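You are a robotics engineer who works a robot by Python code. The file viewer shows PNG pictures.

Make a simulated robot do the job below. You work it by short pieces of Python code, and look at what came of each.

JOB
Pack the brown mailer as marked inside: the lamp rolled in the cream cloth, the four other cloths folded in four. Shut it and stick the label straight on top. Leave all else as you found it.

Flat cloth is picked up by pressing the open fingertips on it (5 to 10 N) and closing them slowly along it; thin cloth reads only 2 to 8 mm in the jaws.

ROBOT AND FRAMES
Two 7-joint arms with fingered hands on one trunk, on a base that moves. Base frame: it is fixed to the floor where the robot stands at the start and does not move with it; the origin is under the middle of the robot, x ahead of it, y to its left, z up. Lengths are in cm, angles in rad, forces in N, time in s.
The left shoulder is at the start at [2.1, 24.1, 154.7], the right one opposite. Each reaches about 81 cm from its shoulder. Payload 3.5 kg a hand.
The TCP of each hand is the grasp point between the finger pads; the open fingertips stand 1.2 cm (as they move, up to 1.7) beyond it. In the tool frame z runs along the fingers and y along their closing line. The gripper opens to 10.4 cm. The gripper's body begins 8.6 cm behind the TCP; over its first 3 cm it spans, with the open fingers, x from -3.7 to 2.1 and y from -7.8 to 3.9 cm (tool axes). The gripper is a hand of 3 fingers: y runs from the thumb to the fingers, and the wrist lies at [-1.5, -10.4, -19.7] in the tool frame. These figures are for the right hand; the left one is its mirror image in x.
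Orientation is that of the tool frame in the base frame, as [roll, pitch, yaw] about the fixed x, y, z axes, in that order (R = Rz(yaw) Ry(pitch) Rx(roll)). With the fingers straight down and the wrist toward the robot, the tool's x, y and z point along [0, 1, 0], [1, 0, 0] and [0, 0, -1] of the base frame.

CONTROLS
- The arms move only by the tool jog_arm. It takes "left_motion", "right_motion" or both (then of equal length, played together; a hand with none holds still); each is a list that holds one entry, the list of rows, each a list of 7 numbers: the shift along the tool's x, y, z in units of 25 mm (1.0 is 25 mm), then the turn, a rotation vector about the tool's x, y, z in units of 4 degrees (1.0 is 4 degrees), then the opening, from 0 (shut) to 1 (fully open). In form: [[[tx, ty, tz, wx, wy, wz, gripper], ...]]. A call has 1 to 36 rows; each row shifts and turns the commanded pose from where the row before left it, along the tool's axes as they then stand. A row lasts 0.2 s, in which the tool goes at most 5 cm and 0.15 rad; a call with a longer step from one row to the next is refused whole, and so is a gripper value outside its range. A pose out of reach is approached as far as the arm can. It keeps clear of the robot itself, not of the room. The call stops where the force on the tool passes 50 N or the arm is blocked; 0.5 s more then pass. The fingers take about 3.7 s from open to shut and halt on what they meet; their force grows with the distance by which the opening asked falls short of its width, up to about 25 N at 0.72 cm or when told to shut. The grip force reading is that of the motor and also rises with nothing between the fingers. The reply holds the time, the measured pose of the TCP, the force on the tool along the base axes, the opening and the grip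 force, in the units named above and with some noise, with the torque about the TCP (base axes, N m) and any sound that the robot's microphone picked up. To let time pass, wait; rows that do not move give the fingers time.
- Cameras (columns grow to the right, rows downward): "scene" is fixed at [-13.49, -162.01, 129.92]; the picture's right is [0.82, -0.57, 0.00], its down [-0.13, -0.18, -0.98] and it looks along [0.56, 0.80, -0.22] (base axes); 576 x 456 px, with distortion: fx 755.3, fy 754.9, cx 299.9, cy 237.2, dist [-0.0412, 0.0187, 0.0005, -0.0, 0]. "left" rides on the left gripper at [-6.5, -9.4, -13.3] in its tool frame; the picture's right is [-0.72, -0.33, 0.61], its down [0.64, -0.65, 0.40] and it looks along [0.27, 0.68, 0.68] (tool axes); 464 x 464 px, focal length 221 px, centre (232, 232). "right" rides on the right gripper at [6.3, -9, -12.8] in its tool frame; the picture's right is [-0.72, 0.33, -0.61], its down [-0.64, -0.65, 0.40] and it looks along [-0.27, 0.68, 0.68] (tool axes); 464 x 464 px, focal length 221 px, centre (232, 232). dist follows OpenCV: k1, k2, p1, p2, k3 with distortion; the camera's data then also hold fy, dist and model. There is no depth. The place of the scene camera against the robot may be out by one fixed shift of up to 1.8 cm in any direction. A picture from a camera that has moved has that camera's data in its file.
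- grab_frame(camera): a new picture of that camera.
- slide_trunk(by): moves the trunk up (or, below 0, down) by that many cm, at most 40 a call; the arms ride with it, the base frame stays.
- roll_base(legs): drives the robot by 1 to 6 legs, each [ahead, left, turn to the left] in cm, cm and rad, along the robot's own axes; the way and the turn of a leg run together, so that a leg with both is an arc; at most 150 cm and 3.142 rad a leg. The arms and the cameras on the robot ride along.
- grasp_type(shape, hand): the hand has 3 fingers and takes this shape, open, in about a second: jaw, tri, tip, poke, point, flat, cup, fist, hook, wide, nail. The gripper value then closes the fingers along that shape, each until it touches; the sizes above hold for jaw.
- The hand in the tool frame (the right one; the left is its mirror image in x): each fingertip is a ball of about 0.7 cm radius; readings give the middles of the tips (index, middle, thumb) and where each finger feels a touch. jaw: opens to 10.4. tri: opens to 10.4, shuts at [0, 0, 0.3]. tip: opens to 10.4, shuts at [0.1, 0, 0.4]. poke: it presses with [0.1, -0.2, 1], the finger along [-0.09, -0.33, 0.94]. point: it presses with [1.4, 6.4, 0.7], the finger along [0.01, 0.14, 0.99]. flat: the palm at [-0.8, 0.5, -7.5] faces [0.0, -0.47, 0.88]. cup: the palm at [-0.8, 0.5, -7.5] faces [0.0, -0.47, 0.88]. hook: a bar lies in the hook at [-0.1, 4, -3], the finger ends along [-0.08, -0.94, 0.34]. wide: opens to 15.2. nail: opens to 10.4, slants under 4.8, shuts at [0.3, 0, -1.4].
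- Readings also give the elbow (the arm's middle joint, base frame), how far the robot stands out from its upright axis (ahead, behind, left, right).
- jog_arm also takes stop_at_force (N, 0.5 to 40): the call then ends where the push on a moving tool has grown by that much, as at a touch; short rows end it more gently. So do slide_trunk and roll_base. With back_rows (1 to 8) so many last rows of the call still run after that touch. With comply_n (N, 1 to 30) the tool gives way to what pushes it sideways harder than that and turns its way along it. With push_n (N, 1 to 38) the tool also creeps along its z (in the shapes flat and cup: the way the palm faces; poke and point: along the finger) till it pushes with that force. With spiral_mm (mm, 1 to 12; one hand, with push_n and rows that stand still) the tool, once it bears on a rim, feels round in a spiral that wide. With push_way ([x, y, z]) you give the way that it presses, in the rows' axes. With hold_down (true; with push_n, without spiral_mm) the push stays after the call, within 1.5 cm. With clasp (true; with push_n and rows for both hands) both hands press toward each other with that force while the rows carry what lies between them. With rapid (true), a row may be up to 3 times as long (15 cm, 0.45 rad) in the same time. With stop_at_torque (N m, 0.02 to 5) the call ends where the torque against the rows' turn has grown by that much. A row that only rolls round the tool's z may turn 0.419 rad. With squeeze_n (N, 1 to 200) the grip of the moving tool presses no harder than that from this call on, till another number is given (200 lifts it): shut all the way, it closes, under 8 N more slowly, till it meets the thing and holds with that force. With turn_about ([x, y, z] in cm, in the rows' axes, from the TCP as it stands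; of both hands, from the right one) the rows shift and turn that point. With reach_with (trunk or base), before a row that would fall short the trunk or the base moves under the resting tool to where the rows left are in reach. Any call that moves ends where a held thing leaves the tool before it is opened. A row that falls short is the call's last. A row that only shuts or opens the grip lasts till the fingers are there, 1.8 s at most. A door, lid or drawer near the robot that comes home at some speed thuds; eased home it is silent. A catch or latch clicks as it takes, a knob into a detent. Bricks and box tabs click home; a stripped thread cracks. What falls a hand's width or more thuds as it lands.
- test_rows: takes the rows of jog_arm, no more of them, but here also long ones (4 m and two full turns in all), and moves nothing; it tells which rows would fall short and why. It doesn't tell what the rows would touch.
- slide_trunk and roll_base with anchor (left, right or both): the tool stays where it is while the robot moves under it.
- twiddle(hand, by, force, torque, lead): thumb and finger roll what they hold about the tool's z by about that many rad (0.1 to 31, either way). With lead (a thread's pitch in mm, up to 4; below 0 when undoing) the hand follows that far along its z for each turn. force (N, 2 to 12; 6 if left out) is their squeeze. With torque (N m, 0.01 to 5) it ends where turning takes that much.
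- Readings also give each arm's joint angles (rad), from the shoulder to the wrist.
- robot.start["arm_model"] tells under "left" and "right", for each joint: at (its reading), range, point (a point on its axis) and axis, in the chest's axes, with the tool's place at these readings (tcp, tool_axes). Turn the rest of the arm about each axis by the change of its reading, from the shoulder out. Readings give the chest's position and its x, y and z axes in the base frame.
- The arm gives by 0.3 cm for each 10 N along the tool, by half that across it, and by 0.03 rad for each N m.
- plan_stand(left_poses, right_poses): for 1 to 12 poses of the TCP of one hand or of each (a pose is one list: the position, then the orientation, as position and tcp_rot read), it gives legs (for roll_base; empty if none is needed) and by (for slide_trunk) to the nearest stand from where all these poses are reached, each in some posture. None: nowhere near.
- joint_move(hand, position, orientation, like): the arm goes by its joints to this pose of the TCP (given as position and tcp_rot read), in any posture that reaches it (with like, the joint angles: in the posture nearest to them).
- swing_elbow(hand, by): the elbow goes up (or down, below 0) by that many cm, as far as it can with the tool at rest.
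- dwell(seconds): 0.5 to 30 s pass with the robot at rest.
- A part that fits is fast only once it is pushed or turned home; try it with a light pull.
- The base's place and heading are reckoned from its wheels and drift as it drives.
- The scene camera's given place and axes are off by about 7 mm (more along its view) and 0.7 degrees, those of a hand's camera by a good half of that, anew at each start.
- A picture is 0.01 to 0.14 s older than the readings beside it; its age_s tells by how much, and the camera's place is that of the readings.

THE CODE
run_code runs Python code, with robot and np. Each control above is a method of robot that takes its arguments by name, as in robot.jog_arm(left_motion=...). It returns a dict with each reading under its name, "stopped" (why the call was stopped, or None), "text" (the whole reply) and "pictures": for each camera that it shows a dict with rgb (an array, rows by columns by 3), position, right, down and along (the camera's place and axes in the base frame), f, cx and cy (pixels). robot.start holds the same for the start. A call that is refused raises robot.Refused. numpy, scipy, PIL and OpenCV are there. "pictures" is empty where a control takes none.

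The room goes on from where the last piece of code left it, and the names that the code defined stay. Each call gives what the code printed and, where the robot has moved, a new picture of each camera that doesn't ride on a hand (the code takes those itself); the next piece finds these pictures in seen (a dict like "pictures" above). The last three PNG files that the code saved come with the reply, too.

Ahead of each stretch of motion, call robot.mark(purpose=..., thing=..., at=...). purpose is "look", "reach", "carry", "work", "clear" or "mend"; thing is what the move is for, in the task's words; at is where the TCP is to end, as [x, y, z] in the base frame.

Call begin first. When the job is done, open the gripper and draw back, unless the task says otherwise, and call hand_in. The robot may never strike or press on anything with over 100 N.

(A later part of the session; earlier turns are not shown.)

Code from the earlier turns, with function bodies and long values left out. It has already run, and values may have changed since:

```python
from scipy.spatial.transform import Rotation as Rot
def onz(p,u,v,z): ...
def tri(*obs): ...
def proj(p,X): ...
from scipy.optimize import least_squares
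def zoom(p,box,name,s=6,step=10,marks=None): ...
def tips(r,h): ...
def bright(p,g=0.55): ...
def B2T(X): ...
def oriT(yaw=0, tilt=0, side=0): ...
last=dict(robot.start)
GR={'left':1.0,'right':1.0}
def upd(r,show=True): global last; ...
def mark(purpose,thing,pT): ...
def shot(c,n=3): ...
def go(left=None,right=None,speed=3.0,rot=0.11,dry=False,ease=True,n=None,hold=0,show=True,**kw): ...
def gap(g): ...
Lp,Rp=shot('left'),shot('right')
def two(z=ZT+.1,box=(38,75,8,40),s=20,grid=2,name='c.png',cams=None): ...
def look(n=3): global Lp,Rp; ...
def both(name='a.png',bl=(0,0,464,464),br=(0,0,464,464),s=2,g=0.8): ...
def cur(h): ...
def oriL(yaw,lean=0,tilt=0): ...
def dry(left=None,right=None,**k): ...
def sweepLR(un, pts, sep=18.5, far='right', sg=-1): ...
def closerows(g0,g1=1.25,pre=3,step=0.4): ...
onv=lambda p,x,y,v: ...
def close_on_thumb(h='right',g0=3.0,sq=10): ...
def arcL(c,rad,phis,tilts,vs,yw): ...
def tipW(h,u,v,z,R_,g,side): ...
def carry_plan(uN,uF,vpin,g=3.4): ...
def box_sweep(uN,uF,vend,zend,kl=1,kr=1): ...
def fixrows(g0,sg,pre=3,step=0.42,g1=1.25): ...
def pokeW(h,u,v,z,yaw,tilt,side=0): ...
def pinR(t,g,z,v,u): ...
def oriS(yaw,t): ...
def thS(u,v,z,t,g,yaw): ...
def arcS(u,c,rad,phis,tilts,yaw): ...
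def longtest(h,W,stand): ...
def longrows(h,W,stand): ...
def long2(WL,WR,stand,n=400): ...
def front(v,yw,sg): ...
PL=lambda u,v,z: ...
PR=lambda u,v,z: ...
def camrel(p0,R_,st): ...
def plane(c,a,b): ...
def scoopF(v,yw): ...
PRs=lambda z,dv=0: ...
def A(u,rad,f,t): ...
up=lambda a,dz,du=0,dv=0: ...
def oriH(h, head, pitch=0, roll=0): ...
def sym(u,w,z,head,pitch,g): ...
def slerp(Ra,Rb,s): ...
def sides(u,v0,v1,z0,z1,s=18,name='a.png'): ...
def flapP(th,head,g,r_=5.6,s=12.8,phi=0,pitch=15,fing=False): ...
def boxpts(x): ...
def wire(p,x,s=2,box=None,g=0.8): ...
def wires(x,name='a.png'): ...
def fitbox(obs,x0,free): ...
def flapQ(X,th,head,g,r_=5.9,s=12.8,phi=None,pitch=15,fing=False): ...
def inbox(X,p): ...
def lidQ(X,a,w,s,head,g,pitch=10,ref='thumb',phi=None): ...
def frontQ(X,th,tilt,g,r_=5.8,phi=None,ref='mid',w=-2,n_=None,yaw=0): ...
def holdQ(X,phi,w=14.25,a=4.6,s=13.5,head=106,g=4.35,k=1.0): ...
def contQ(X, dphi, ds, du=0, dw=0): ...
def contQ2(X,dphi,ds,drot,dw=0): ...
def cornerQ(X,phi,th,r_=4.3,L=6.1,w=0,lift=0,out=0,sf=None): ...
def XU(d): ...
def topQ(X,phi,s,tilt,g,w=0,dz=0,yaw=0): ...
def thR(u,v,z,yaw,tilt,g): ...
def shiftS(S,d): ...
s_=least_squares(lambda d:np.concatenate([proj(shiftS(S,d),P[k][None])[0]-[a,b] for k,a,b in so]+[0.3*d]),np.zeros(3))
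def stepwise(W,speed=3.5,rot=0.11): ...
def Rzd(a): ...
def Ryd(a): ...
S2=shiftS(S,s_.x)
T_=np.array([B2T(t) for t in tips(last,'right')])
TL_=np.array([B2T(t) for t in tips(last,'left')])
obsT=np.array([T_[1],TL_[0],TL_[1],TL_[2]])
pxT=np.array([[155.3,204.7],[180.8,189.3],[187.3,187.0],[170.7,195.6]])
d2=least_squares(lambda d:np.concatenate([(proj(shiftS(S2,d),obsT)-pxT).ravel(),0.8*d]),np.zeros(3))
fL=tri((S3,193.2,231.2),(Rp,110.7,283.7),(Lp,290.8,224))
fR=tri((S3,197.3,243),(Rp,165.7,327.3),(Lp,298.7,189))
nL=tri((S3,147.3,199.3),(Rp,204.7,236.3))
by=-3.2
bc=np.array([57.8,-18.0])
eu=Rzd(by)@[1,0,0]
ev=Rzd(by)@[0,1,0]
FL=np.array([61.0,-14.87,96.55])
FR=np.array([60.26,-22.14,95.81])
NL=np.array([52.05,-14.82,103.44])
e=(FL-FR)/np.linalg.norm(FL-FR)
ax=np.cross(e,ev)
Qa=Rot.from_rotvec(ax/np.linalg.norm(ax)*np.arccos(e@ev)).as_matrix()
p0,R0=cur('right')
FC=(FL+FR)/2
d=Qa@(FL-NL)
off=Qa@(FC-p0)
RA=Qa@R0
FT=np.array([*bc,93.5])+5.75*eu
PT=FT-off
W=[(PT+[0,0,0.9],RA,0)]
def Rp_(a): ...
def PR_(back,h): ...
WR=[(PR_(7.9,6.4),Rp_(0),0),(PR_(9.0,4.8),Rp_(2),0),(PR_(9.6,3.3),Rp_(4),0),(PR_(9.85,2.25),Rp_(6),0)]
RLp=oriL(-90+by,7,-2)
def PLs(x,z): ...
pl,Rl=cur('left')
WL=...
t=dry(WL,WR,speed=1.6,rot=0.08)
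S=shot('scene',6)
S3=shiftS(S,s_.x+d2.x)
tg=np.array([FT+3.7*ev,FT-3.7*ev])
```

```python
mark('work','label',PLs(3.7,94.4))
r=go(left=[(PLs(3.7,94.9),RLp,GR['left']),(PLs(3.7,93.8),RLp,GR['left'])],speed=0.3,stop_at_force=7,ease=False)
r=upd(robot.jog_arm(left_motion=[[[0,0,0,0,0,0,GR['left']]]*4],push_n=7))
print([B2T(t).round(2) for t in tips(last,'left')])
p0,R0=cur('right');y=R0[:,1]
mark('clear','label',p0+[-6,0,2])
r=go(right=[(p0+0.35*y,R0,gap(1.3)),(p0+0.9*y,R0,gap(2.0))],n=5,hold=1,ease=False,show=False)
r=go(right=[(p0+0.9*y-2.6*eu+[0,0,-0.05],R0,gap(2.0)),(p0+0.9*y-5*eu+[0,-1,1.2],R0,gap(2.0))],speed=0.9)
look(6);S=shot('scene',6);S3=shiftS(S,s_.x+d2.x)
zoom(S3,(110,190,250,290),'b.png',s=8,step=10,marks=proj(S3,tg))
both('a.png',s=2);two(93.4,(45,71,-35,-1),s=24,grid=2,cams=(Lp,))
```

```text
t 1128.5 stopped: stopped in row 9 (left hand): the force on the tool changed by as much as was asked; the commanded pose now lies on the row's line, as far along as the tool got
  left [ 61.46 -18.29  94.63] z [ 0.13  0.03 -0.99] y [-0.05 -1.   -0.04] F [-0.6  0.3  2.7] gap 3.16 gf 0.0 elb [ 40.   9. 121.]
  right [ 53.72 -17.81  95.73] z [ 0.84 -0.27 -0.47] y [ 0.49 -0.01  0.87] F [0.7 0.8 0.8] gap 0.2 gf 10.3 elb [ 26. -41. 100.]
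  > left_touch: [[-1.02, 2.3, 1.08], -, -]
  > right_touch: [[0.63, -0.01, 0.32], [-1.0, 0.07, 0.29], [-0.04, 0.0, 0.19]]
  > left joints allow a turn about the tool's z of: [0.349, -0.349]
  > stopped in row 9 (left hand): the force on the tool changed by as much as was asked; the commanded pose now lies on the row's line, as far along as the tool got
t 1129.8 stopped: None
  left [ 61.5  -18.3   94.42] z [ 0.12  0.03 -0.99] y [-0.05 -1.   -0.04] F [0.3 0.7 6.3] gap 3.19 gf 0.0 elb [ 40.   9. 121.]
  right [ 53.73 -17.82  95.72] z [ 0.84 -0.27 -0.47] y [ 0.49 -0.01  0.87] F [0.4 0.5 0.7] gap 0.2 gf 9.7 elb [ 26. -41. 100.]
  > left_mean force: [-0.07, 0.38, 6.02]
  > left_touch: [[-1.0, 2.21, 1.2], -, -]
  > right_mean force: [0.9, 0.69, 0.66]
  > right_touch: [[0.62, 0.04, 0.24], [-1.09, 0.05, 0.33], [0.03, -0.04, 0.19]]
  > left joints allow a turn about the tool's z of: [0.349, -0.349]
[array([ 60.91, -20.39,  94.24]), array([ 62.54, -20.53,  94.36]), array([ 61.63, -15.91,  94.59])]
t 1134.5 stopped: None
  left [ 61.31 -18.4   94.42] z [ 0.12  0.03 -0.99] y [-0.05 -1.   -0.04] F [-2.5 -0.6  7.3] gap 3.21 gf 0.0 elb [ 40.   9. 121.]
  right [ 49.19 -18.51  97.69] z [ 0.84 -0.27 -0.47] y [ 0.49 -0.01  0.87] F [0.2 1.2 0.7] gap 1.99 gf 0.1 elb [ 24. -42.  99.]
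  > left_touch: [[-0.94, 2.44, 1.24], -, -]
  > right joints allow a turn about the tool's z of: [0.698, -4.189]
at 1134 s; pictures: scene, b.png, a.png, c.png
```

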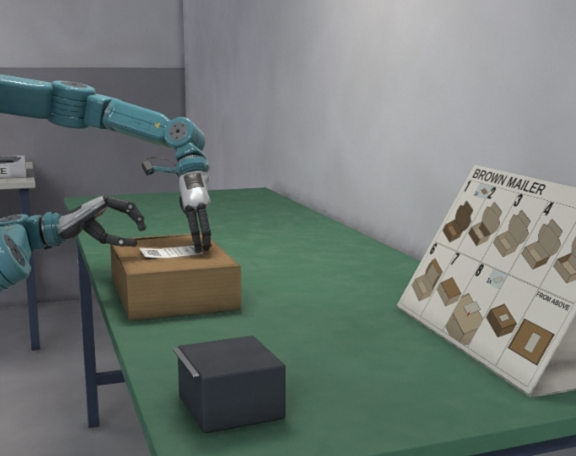

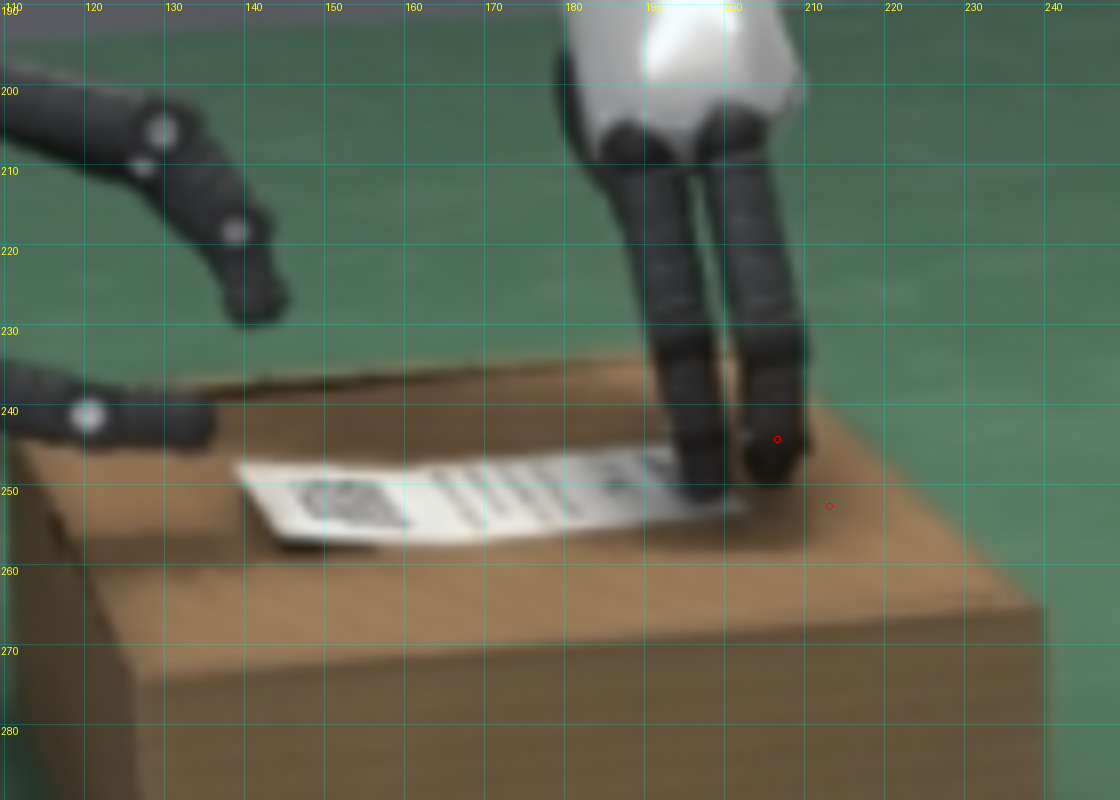

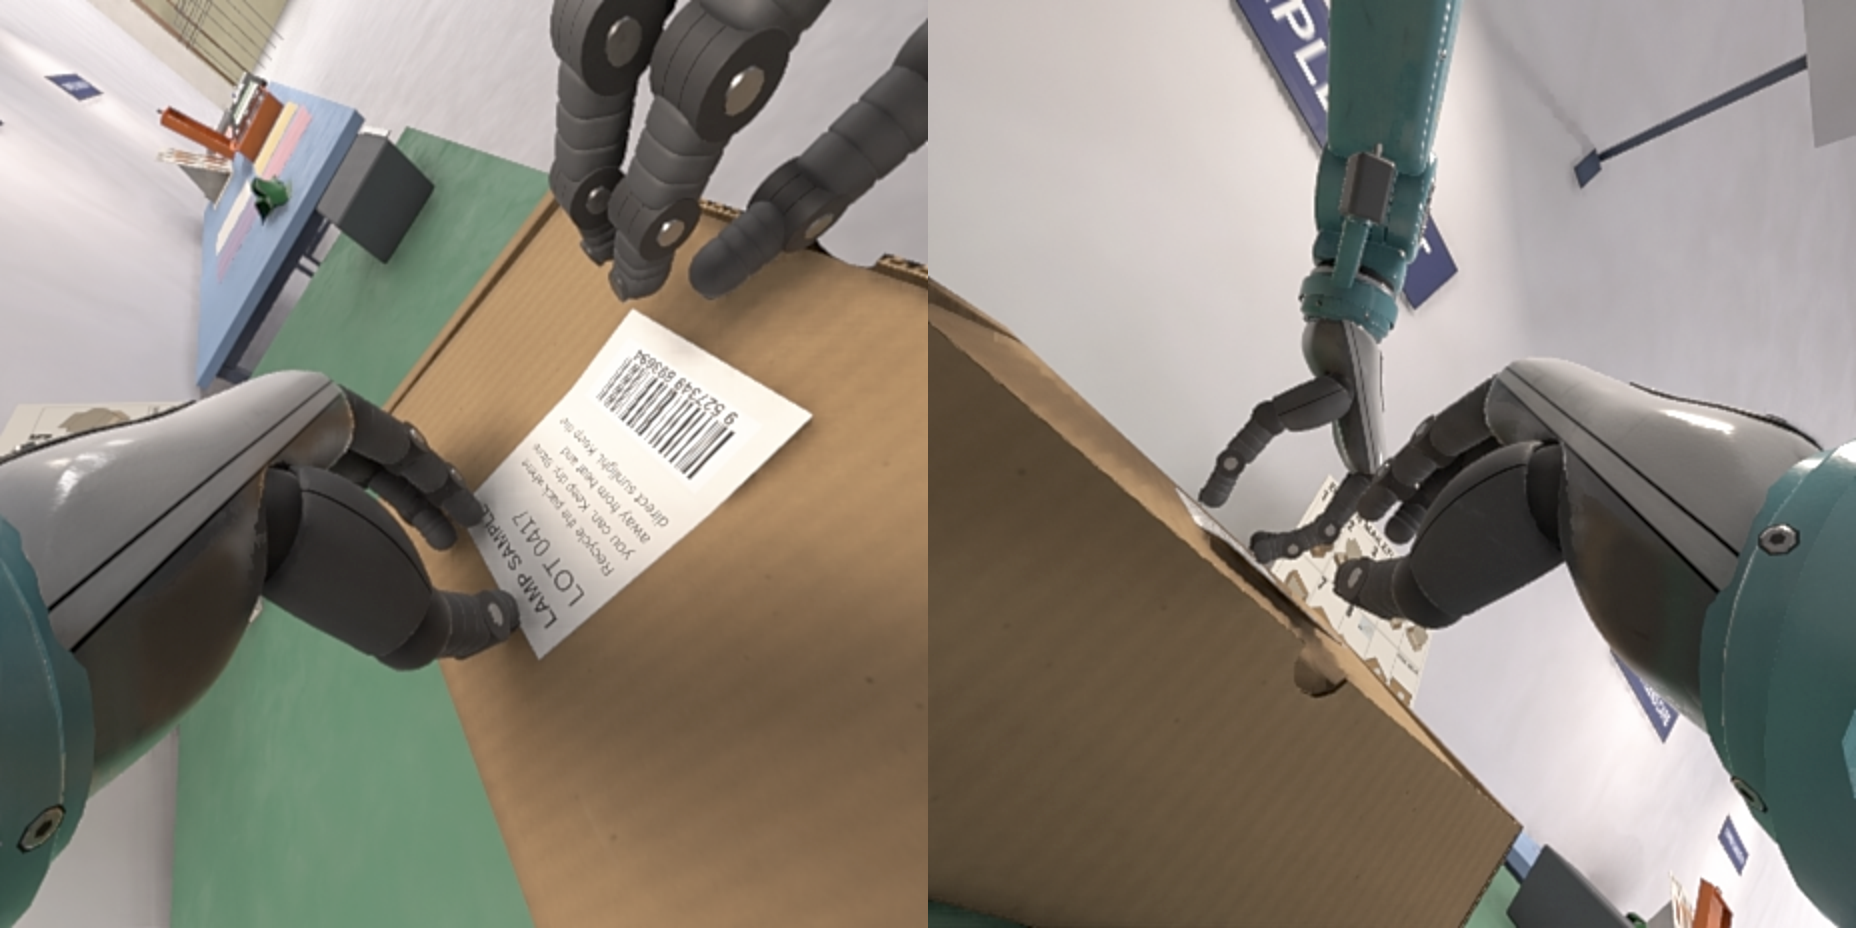

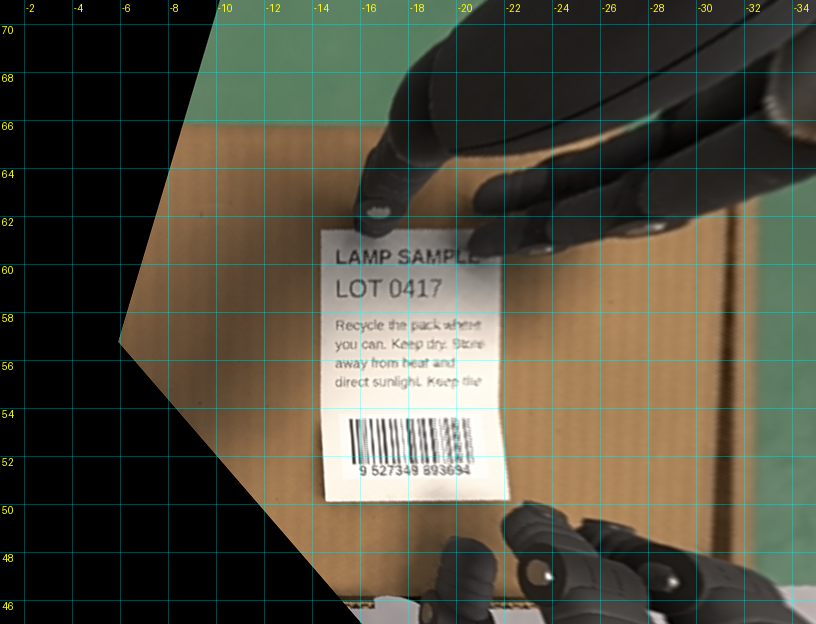

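```python
print(cur('left'),cur('right'),GR)
look(1)
both('b.png',s=2)
```

```text
(array([ 61.31 , -18.401,  94.425]), array([[ 0.992, -0.054,  0.117],
       [-0.058, -0.998,  0.03 ],
       [ 0.115, -0.036, -0.993]])) (array([ 49.185, -18.512,  97.69 ]), array([[ 0.24 ,  0.486,  0.84 ],
       [ 0.964, -0.014, -0.267],
       [-0.118,  0.874, -0.472]])) {'left': 0.2895752895752896, 'right': 0.19305019305019305}
at 1134 s; pictures: b.png
```

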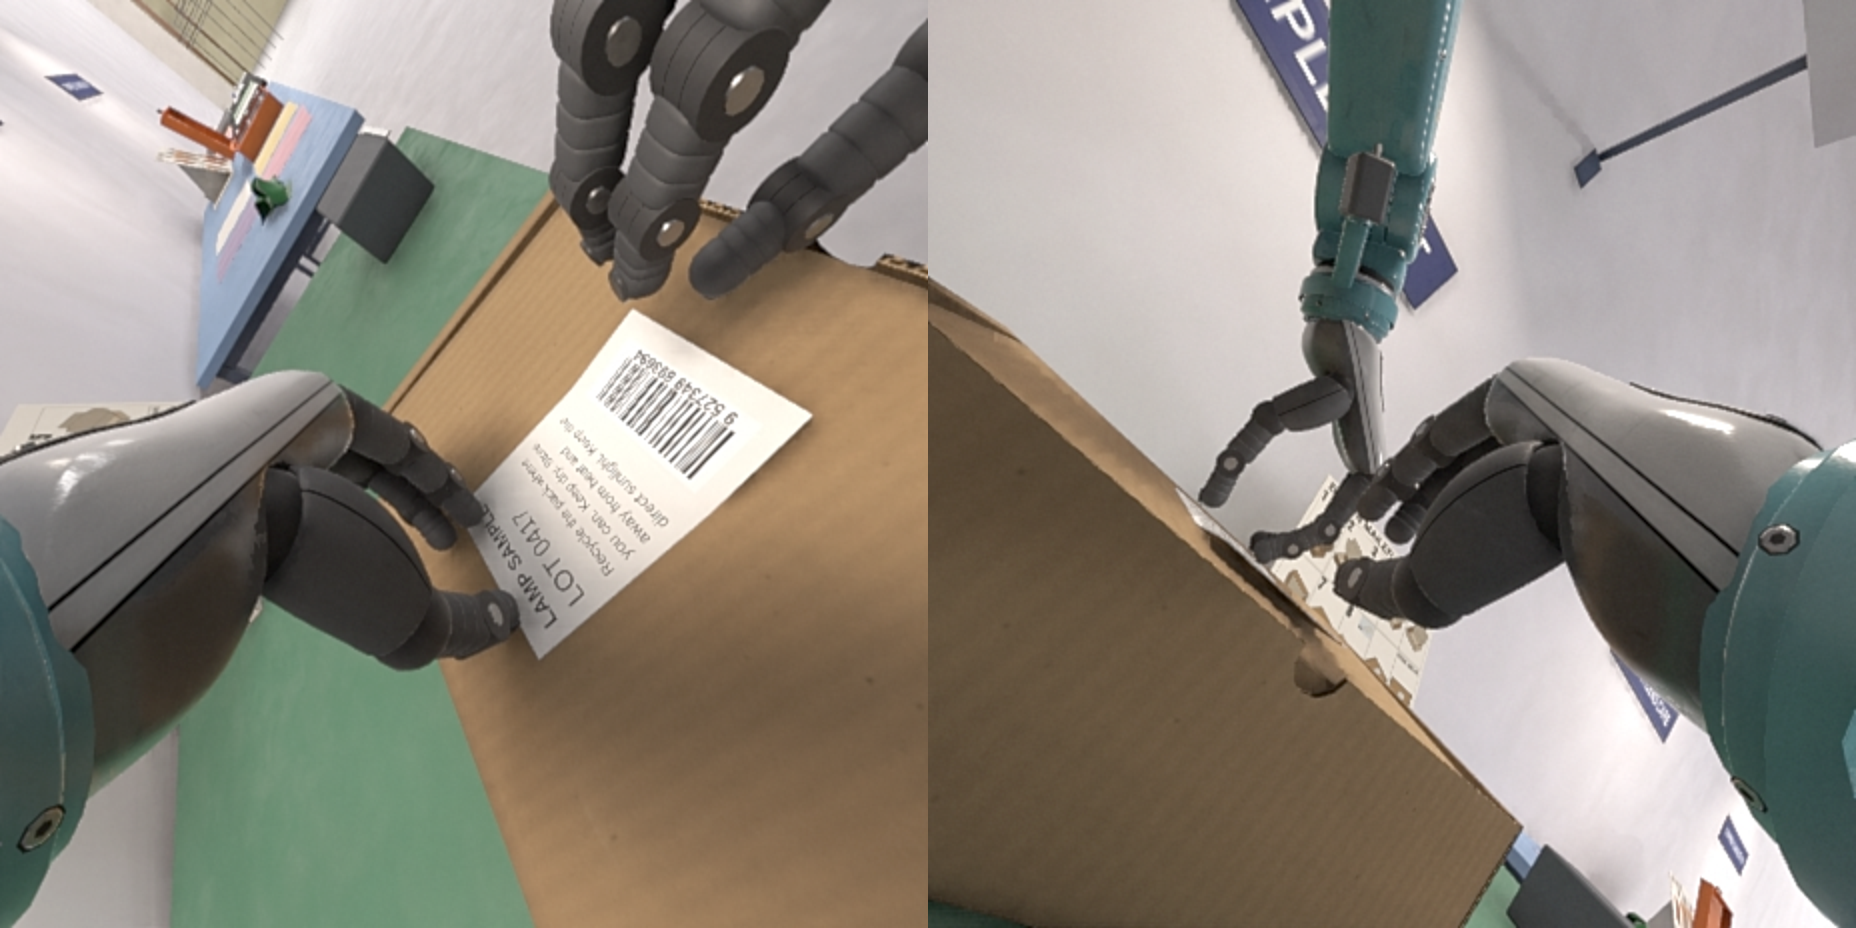

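```python
pR,RR=cur('right');pL,RL=cur('left')
print(last['right_joints'] if 'right_joints' in last else [k for k in last])
for tgt,Rt in (((47,-36,101),oriT(-10,50)),((48,-38,102),oriT(0,50)),((48,-38,101),oriT(-15,61)),((49,-40,103),oriT(0,45))):
    WR=[((48.6,-22,99.3),slerp(RR,Rt,0.2),gap(3)),(tgt,Rt,gap(7))]
    print(tgt,dry(None,WR,speed=3))
print(B2T(tips(last,'left')) if False else [B2T(t).round(2) for t in tips(last,'left')])
print(gap(3),GR)
```

```text
['stopped', 'text', 't', 'left_position', 'left_tcp_rot', 'left_force', 'left_moment', 'left_finger_gap', 'left_grasp_force', 'left_shape', 'left_fingertips', 'left_joint angles', 'left_elbow', 'right_position', 'right_tcp_rot', 'right_force', 'right_moment', 'right_finger_gap', 'right_grasp_force', 'right_shape', 'right_fingertips', 'right_joint angles', 'right_elbow', 'trunk travel left (down, up)', 'robot x, y, heading', 'stands out', 'chest position', 'chest axes', 'pictures', 'arm_model', 'left hand out of reach, approached as far as the arm can', "left joints allow a turn about the tool's z of", "right joints allow a turn about the tool's z of", 'left_mean force', 'right_mean force', 'right_touch', 'left_touch', 'stopped in row 4 (right hand)', 'stopped in row 5 (left hand)', 'stopped in row 4 (left hand)', 'stopped in row 2 (right hand)', 'stopped in row 14 (right hand)', 'stopped in row 7 (right hand)', 'stopped in row 13 (right hand)', 'stopped in row 3 (right hand)', 'stopped in row 3 (left hand)', 'stopped in row 10 (left hand)', 'stopped in row 9 (right hand)', 'stopped in row 6 (right hand)', 'stopped in row 11 (left hand)', 'cut short', 'right hand out of reach, approached as far as the arm can', 'stopped in row 9 (left hand)']
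(47, -36, 101) OK
(48, -38, 102) OK
(48, -38, 101) OK
(49, -40, 103) OK
[array([ 60.62, -20.67,  94.17]), array([ 62.34, -20.64,  94.41]), array([ 61.45, -16.02,  94.64])]
0.2895752895752896 {'left': 0.2895752895752896, 'right': 0.19305019305019305}
at 1134 s; pictures: scene
```

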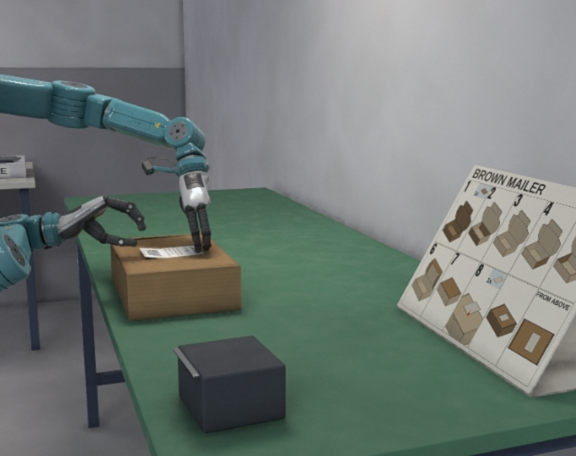

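```python
Rt=oriT(0,50)
WR=[((48.6,-22,99.3),slerp(RR,Rt,0.2),gap(3)),((48,-38,102),Rt,gap(7))]
RLq=oriL(-91,3,0)
print(RLq.round(3))
WL=[((61.2,-18.4,95.6),RLp,GR['left']),((59.0,-18.1,95.5),RLq,GR['left'])]
print(dry(WL,WR,speed=2.5))
for u in (59,55.8,52.3):
    print(u,dry([((u,-18.1,95.5),RLq,GR['left']),((u,-18.1,94.2),RLq,GR['left'])],None))
ft=np.array(last['left_fingertips']);print(ft,(ft@RLq.T).round(2))
```

```text
[[ 0.998 -0.017  0.052]
 [-0.017 -1.     0.   ]
 [ 0.052 -0.001 -0.999]]
OK
59 OK
55.8 OK
52.3 OK
[[-0.62  2.32  0.47]
 [ 1.11  2.19  0.43]
 [-0.02 -2.38  0.24]] [[-0.63 -2.31 -0.5 ]
 [ 1.09 -2.21 -0.37]
 [ 0.03  2.38 -0.24]]
at 1134 s; pictures: scene
```

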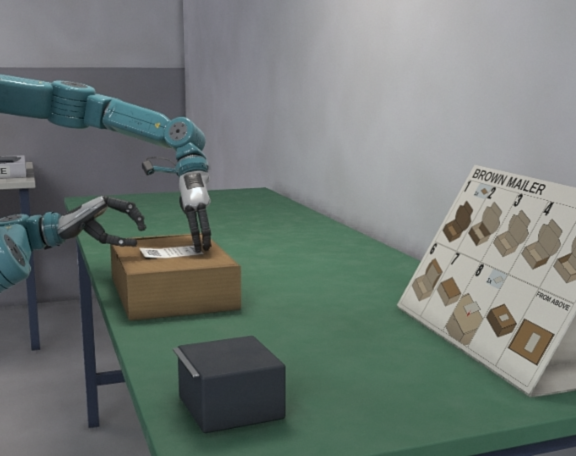

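```python
RLq=oriL(-91,0,2.5);print((ft@RLq.T).round(2))
WL=[((61.2,-18.4,95.6),RLp,GR['left']),((59.3,-18.15,95.4),RLq,GR['left'])]
d=dry(WL,WR,speed=2.5);print(d)
for u in (59.3,55.8,52.0):
    print(u,dry([((u,-18.1,95.5),RLq,GR['left']),((u,-18.1,94.2),RLq,GR['left'])],None))
if d=='OK':
    mark('work','label',(59.3,-18.15,94.5))
    go(left=WL,right=WR,speed=2.5)
    look(1);both('b.png')
    two(93.4,(43,71,-35,-1),s=24,grid=2,cams=(Lp,))
```

```text
[[-0.66 -2.33 -0.37]
 [ 1.07 -2.23 -0.33]
 [ 0.02  2.37 -0.34]]
OK
59.3 OK
55.8 OK
52.0 OK
t 1137.0 stopped: None
  left [ 59.54 -17.92  95.42] z [ 0.   -0.04 -1.  ] y [-0.01 -1.    0.04] F [0.8 0.  0. ] gap 3.15 gf 0.1 elb [ 40.  10. 121.]
  right [ 48.07 -38.08 101.97] z [ 0.77 -0.   -0.64] y [ 0.64 -0.    0.77] F [0.2 0.8 0.1] gap 6.93 gf 0.1 elb [ 19. -66. 111.]
  > left joints allow a turn about the tool's z of: [0.349, -0.524]
  > right joints allow a turn about the tool's z of: [1.92, -5.236]
at 1137 s; pictures: scene, b.png, c.png
```

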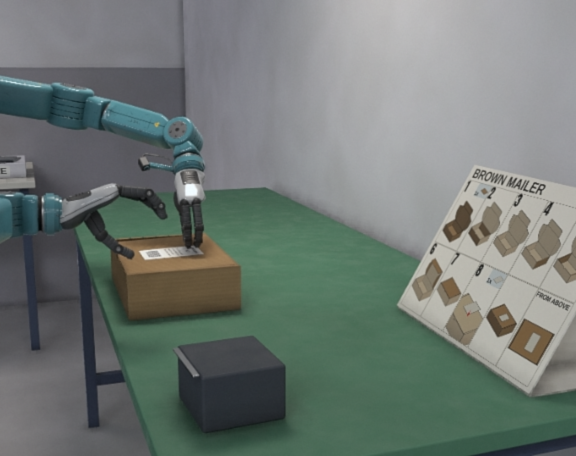

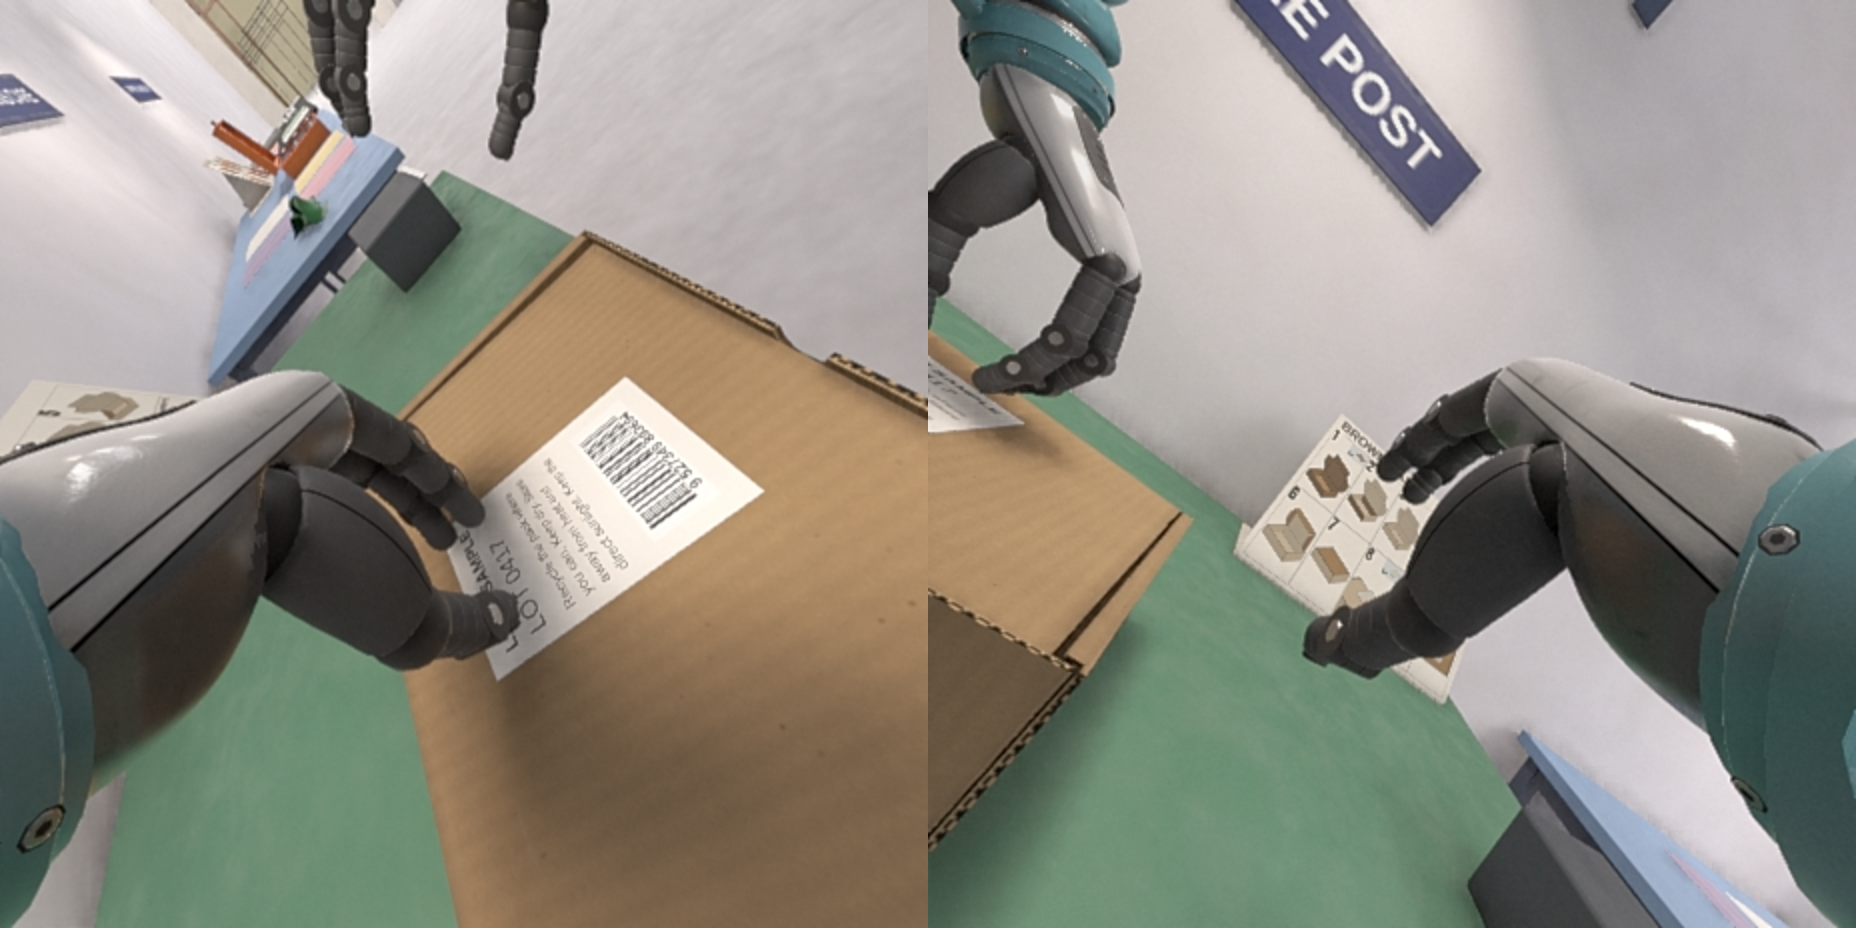

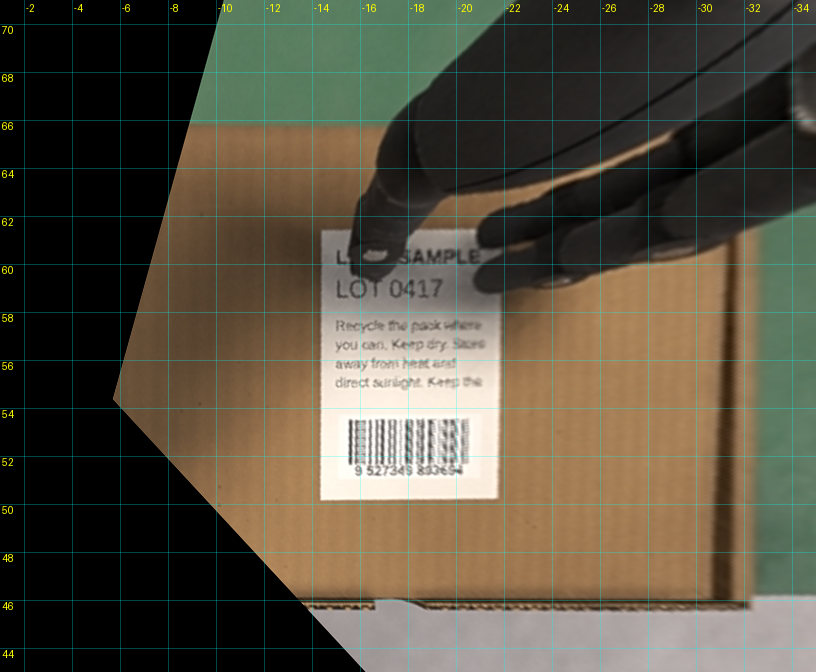

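```python
mark('work','label',(59.5,-17.95,94.4))
r=upd(robot.jog_arm(left_motion=[[[0,0,0.2,0,0,0,GR['left']]]+[[0,0,0,0,0,0,GR['left']]]*7],push_n=8))
print(r.get('left_touch'))
```

```text
t 1139.1 stopped: None
  left [ 59.48 -18.05  94.34] z [ 0.   -0.03 -1.  ] y [-0.01 -1.    0.03] F [-1.3  1.5  6.7] gap 3.09 gf 0.1 elb [ 40.  10. 120.]
  right [ 48.02 -38.05 101.97] z [ 0.77 -0.01 -0.64] y [ 0.64 -0.    0.77] F [-0.2  0.7  0.2] gap 6.94 gf 0.0 elb [ 19. -66. 111.]
  > left_mean force: [-0.59, 1.74, 8.29]
  > left_touch: [-, -, [-0.38, -2.67, 1.18]]
  > right_mean force: [0.19, 0.68, 0.02]
  > left joints allow a turn about the tool's z of: [0.349, -0.524]
[None, None, [-0.38, -2.67, 1.18]]
at 1139 s; pictures: scene
```

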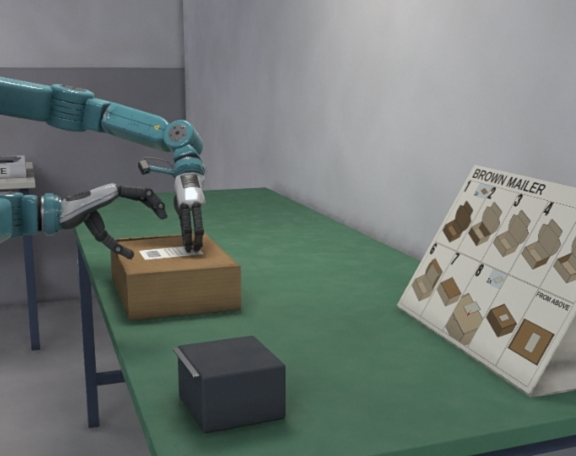

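```python
RLq=oriL(-91,0,0)
def pat(u,v=-18.1,zup=95.3):
    p,R=cur('left')
    mark('work','label',(u,v,94.3))
    go(left=[((p[0]-0.3,p[1],zup),slerp(R,RLq,0.3),GR['left']),((u+0.4,v,zup),RLq,GR['left']),((u,v,94.8),RLq,GR['left'])],speed=2.0,show=False)
    r=upd(robot.jog_arm(left_motion=[[[0,0,0.1,0,0,0,GR['left']]]+[[0,0,0,0,0,0,GR['left']]]*7],push_n=8))
    return r
r=pat(55.7)
if not r['stopped']:
    r=pat(51.9)
look(1);both('b.png')
two(93.3,(43,71,-35,-1),s=24,grid=2,cams=(Lp,))
```

```text
t 1142.3 stopped: None
  left [ 55.75 -18.11  94.16] z [ 0.  0. -1.] y [-0.02 -1.   -0.  ] F [0.8 1.4 7.7] gap 2.95 gf 0.2 elb [ 39.  12. 121.]
  right [ 48.03 -38.06 101.97] z [ 0.77 -0.01 -0.64] y [ 0.64 -0.    0.77] F [-0.1 -0.  -0.1] gap 6.94 gf 0.1 elb [ 19. -66. 111.]
  > left_mean force: [0.75, 1.02, 8.88]
  > left_touch: [-, -, [-0.43, -2.76, 1.19]]
  > right_mean force: [0.01, 0.33, -0.1]
  > left joints allow a turn about the tool's z of: [0.698, -0.349]
t 1145.5 stopped: None
  left [ 51.9  -18.06  94.02] z [ 0.  0. -1.] y [-0.01 -1.   -0.  ] F [-0.3  1.5  8.3] gap 3.02 gf 0.1 elb [ 39.  15. 122.]
  right [ 48.03 -38.05 101.97] z [ 0.77 -0.01 -0.64] y [ 0.64 -0.    0.77] F [ 0.   0.6 -0.1] gap 6.94 gf 0.1 elb [ 19. -66. 111.]
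  > left_mean force: [0.17, 1.01, 8.43]
  > left_touch: [-, -, [-0.33, -2.59, 1.23]]
  > right_mean force: [0.33, 0.68, 0.07]
  > left joints allow a turn about the tool's z of: [1.222, -0.175]
at 1146 s; pictures: scene, b.png, c.png
```

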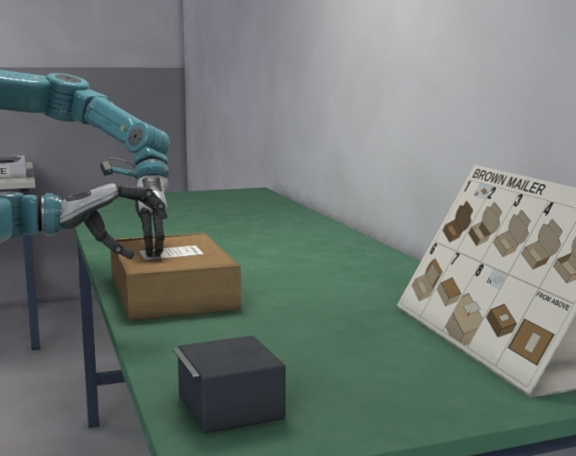

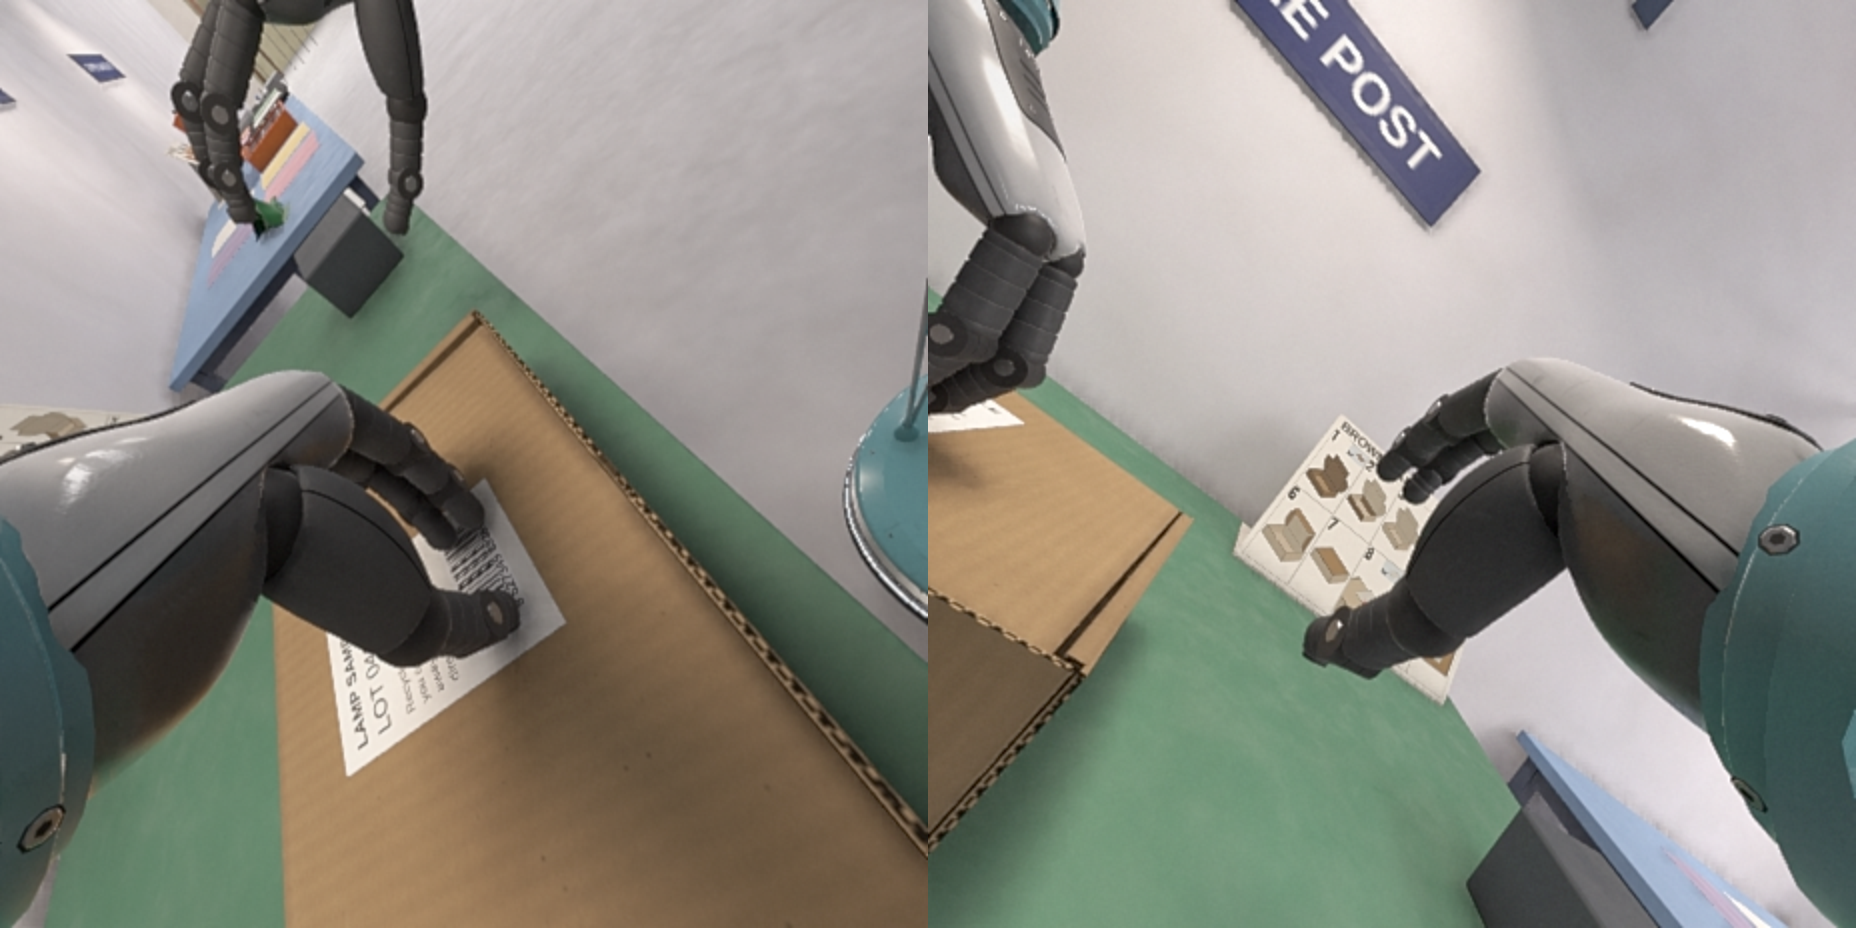

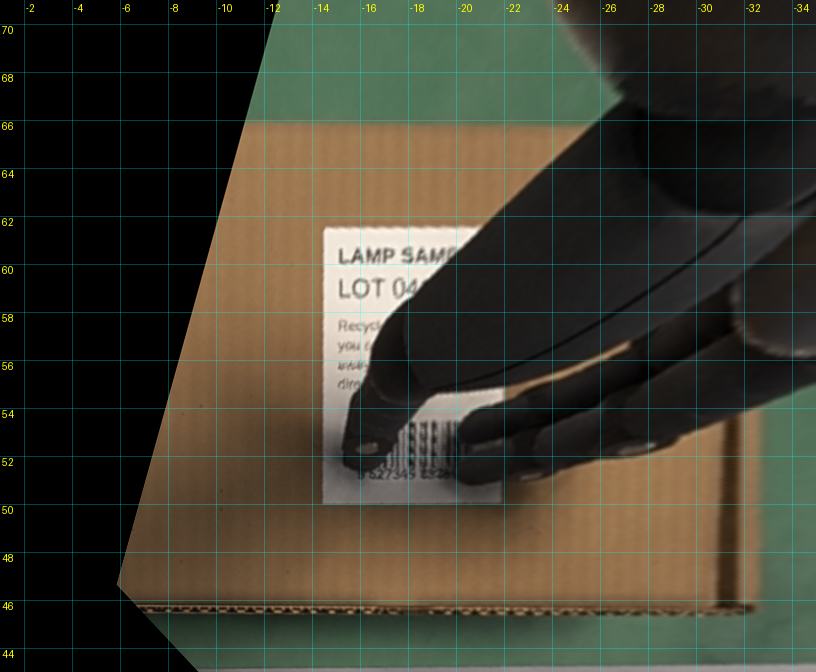

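```python
mark('work','label',(51.9,-18.1,94.0))
g=GR['left']
r=upd(robot.jog_arm(left_motion=[[[0,0,0,0.35,0,0,g]]*3+[[0,0,0,0,0,0,g]]*5],push_n=8))
RLq=oriL(-91,0,-4.2)
if not r['stopped'] and any(x is not None for x in (r.get('left_touch') or [None,None])[:2]):
    r=pat(55.7,zup=95.1)
    if not r['stopped']: r=pat(59.2,zup=95.2)
```

```text
t 1147.3 stopped: None
  left [ 51.91 -18.21  94.06] z [ 0.    0.06 -1.  ] y [-0.01 -1.   -0.06] F [-0.2  0.5  9.7] gap 2.82 gf 0.0 elb [ 39.  14. 123.]
  right [ 48.02 -38.06 101.98] z [ 0.77 -0.   -0.64] y [ 0.64 -0.    0.77] F [0.1 0.8 0.1] gap 6.94 gf 0.0 elb [ 19. -66. 111.]
  > left_mean force: [0.26, -0.15, 8.4]
  > left_touch: [[-1.03, 2.29, 1.15], [1.32, 1.97, 1.18], -]
  > right_mean force: [0.35, 0.65, 0.13]
  > left joints allow a turn about the tool's z of: [1.047, -0.175]
t 1150.9 stopped: None
  left [ 55.7  -18.08  94.21] z [ 0.    0.07 -1.  ] y [-0.02 -1.   -0.07] F [ 1.  -0.3  9.2] gap 2.81 gf 0.0 elb [ 40.  11. 122.]
  right [ 48.03 -38.07 101.97] z [ 0.77 -0.   -0.64] y [ 0.64 -0.    0.77] F [ 0.   0.7 -0.1] gap 6.94 gf 0.0 elb [ 19. -66. 111.]
  > left_mean force: [0.34, -0.9, 8.48]
  > left_touch: [[-0.91, 2.27, 1.09], [1.32, 1.91, 1.2], -]
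  > right_mean force: [0.15, 0.71, -0.23]
  > left joints allow a turn about the tool's z of: [0.698, -0.349]
t 1154.4 stopped: None
  left [ 59.16 -18.    94.32] z [-0.    0.08 -1.  ] y [-0.02 -1.   -0.08] F [-1.   1.   8.5] gap 2.83 gf 0.1 elb [ 40.   8. 122.]
  right [ 48.01 -38.06 101.97] z [ 0.77 -0.01 -0.64] y [ 0.64 -0.    0.77] F [ 0.3  0.6 -0.1] gap 6.94 gf 0.1 elb [ 19. -66. 111.]
  > left_mean force: [0.07, 0.44, 9.28]
  > left_touch: [[-0.9, 2.33, 1.14], [1.36, 1.97, 1.25], -]
  > right_mean force: [0.48, 0.65, -0.08]
  > left joints allow a turn about the tool's z of: [0.349, -0.524]
at 1154 s; pictures: scene
```

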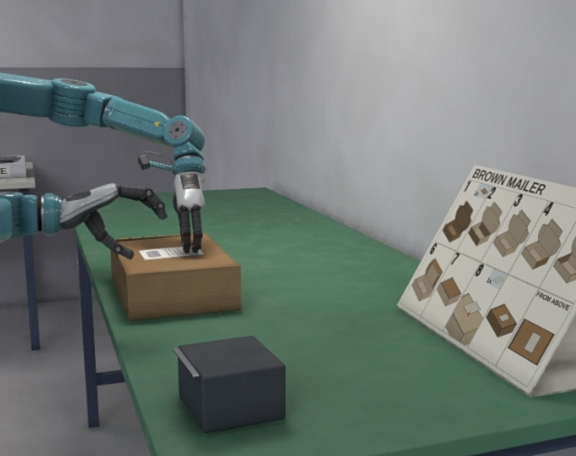

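```python
pL,RL=cur('left');pR,RR=cur('right')
RLe=oriL(-55,5,15)
WL=[((59.0,-17.5,97.5),RL,GR['left']),((57,-9,105),slerp(RL,RLe,0.55),gap(7)),((54,2,110),RLe,1.0)]
for tgt,Rt in (((46,-44,108),oriT(15,35)),((48,-44,108),oriT(15,35)),((49,-43,107),oriT(10,40))):
    WR=[(tgt,Rt,1.0)]
    d=dry(WL,WR,speed=3);print(tgt,d)
    if d=='OK': break
if d=='OK':
    mark('clear','label',(54,2,110))
    go(left=WL,right=WR,speed=3,hold=3)
    look(3);both('b.png')
    two(93.4,(41,71,-37,1),s=24,grid=2,cams=(Lp,))
```

```text
Traceback (most recent call last):
  File "code396", line 6, in <module>
    d=dry(WL,WR,speed=3);print(tgt,d)
  File "code165", line 11, in dry
    with contextlib.redirect_stdout(io.StringIO()): r=go(left=left,right=right,dry=True,**k)
                                                      ~~^^^^^^^^^^^^^^^^^^^^^^^^^^^^^^^^^^^^
  File "code14", line 45, in go
    rows=plan(ways,speed,rot,ease=ease,n=n)
  File "code14", line 21, in plan
    Pp=PchipInterpolator(kn,pp)(s);G=np.interp(s,kn,gs)
       ~~~~~~~~~~~~~~~~~^^^^^^^
ValueError: The length of `y` along `axis`=0 doesn't match the length of `x`
at 1154 s; pictures: none, as the robot has not moved
```

```python
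for tgt,Rt in (((46,-44,108),oriT(15,35)),((48,-44,108),oriT(15,35)),((49,-43,107),oriT(10,40))):
    tg=np.array(tgt,float)
    WR=[(pR+(tg-pR)*s,slerp(RR,Rt,s),GR['right']+(1-GR['right'])*s) for s in (0.15,0.6,1.0)]
    d=dry(WL,WR,speed=3);print(tgt,d)
    if d=='OK': break
if d=='OK':
    mark('clear','label',(54,2,110))
    go(left=WL,right=WR,speed=3,hold=3)
    look(3);both('b.png')
    two(93.4,(41,71,-37,1),s=24,grid=2,cams=(Lp,))
```

```text
(46, -44, 108) right hand would fall short: row 4, 5, 6, 7, 8, 9, 10, 11, 12, 13, 14 (row 4: joint 4 at its end (1 is at the shoulder); short by 0.6 cm and 0.017 rad; the last pose is in reach with the trunk moved by 5.0 cm; with reach_with the robot looks for a place from which the rows are in reach)
left 
(48, -44, 108) right hand would fall short: row 5, 6, 7, 9, 11, 13 (row 5: joint 4 at its end (1 is at the shoulder); short by 0.6 cm and 0.017 rad; the last pose is in reach with the trunk moved by 5.0 cm; with reach_with the robot looks for a place from which the rows are in reach)
left 
(49, -43, 107) right hand would fall short: row 8, 10, 13 (row 8: joint 4 at its end (1 is at the shoulder); short by 0.5 cm and 0.017 rad; the last pose is in reach with the trunk moved by 5.0 cm; with reach_with the robot looks for a place from which the rows are in reach)
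left
at 1154 s; pictures: scene
```

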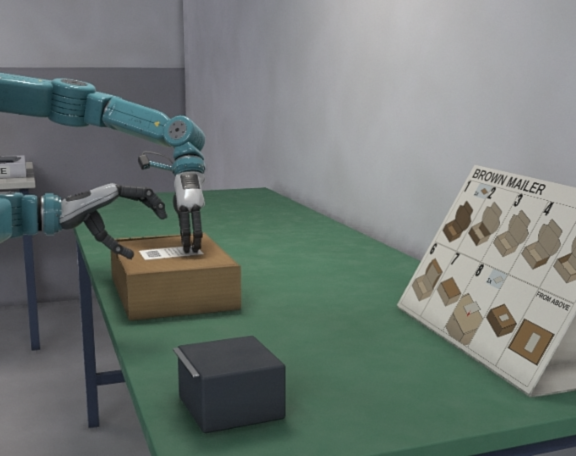

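```python
print('left',dry(WL,None,speed=3))
for tgt,Rt in (((52,-46,108),oriT(0,45)),((53,-47,107),oriT(0,45)),((54,-46,107),oriT(-5,45)),((52,-46,104),oriT(0,50))):
    tg=np.array(tgt,float)
    WR=[(pR+(tg-pR)*s,slerp(RR,Rt,s),GR['right']+(1-GR['right'])*s) for s in (0.15,0.6,1.0)]
    d=dry(WL,WR,speed=3);print(tgt,d)
    if d=='OK': break
if d=='OK':
    mark('clear','label',(54,2,110))
    go(left=WL,right=WR,speed=3,hold=3)
    look(3);both('b.png')
    two(93.4,(41,71,-37,1),s=24,grid=2,cams=(Lp,))
```

```text
left OK
(52, -46, 108) OK
t 1159.0 stopped: None
  left [ 53.96   1.99 110.13] z [ 0.23 -0.2  -0.95] y [ 0.53 -0.8   0.3 ] F [ 0.4  0.3 -0.2] gap 9.83 gf 0.1 elb [ 24.  33. 128.]
  right [ 52.01 -46.04 107.97] z [ 0.7   0.01 -0.71] y [ 0.71 -0.    0.7 ] F [ 0.3  1.2 -0.6] gap 10.18 gf 0.0 elb [ 16. -71. 120.]
  > left_mean force: [0.15, 0.43, -0.27]
  > right_mean force: [0.25, 0.78, -0.22]
  > left joints allow a turn about the tool's z of: [5.934, 0.0]
  > right joints allow a turn about the tool's z of: [1.92, -0.698]
at 1159 s; pictures: scene, b.png, c.png
```

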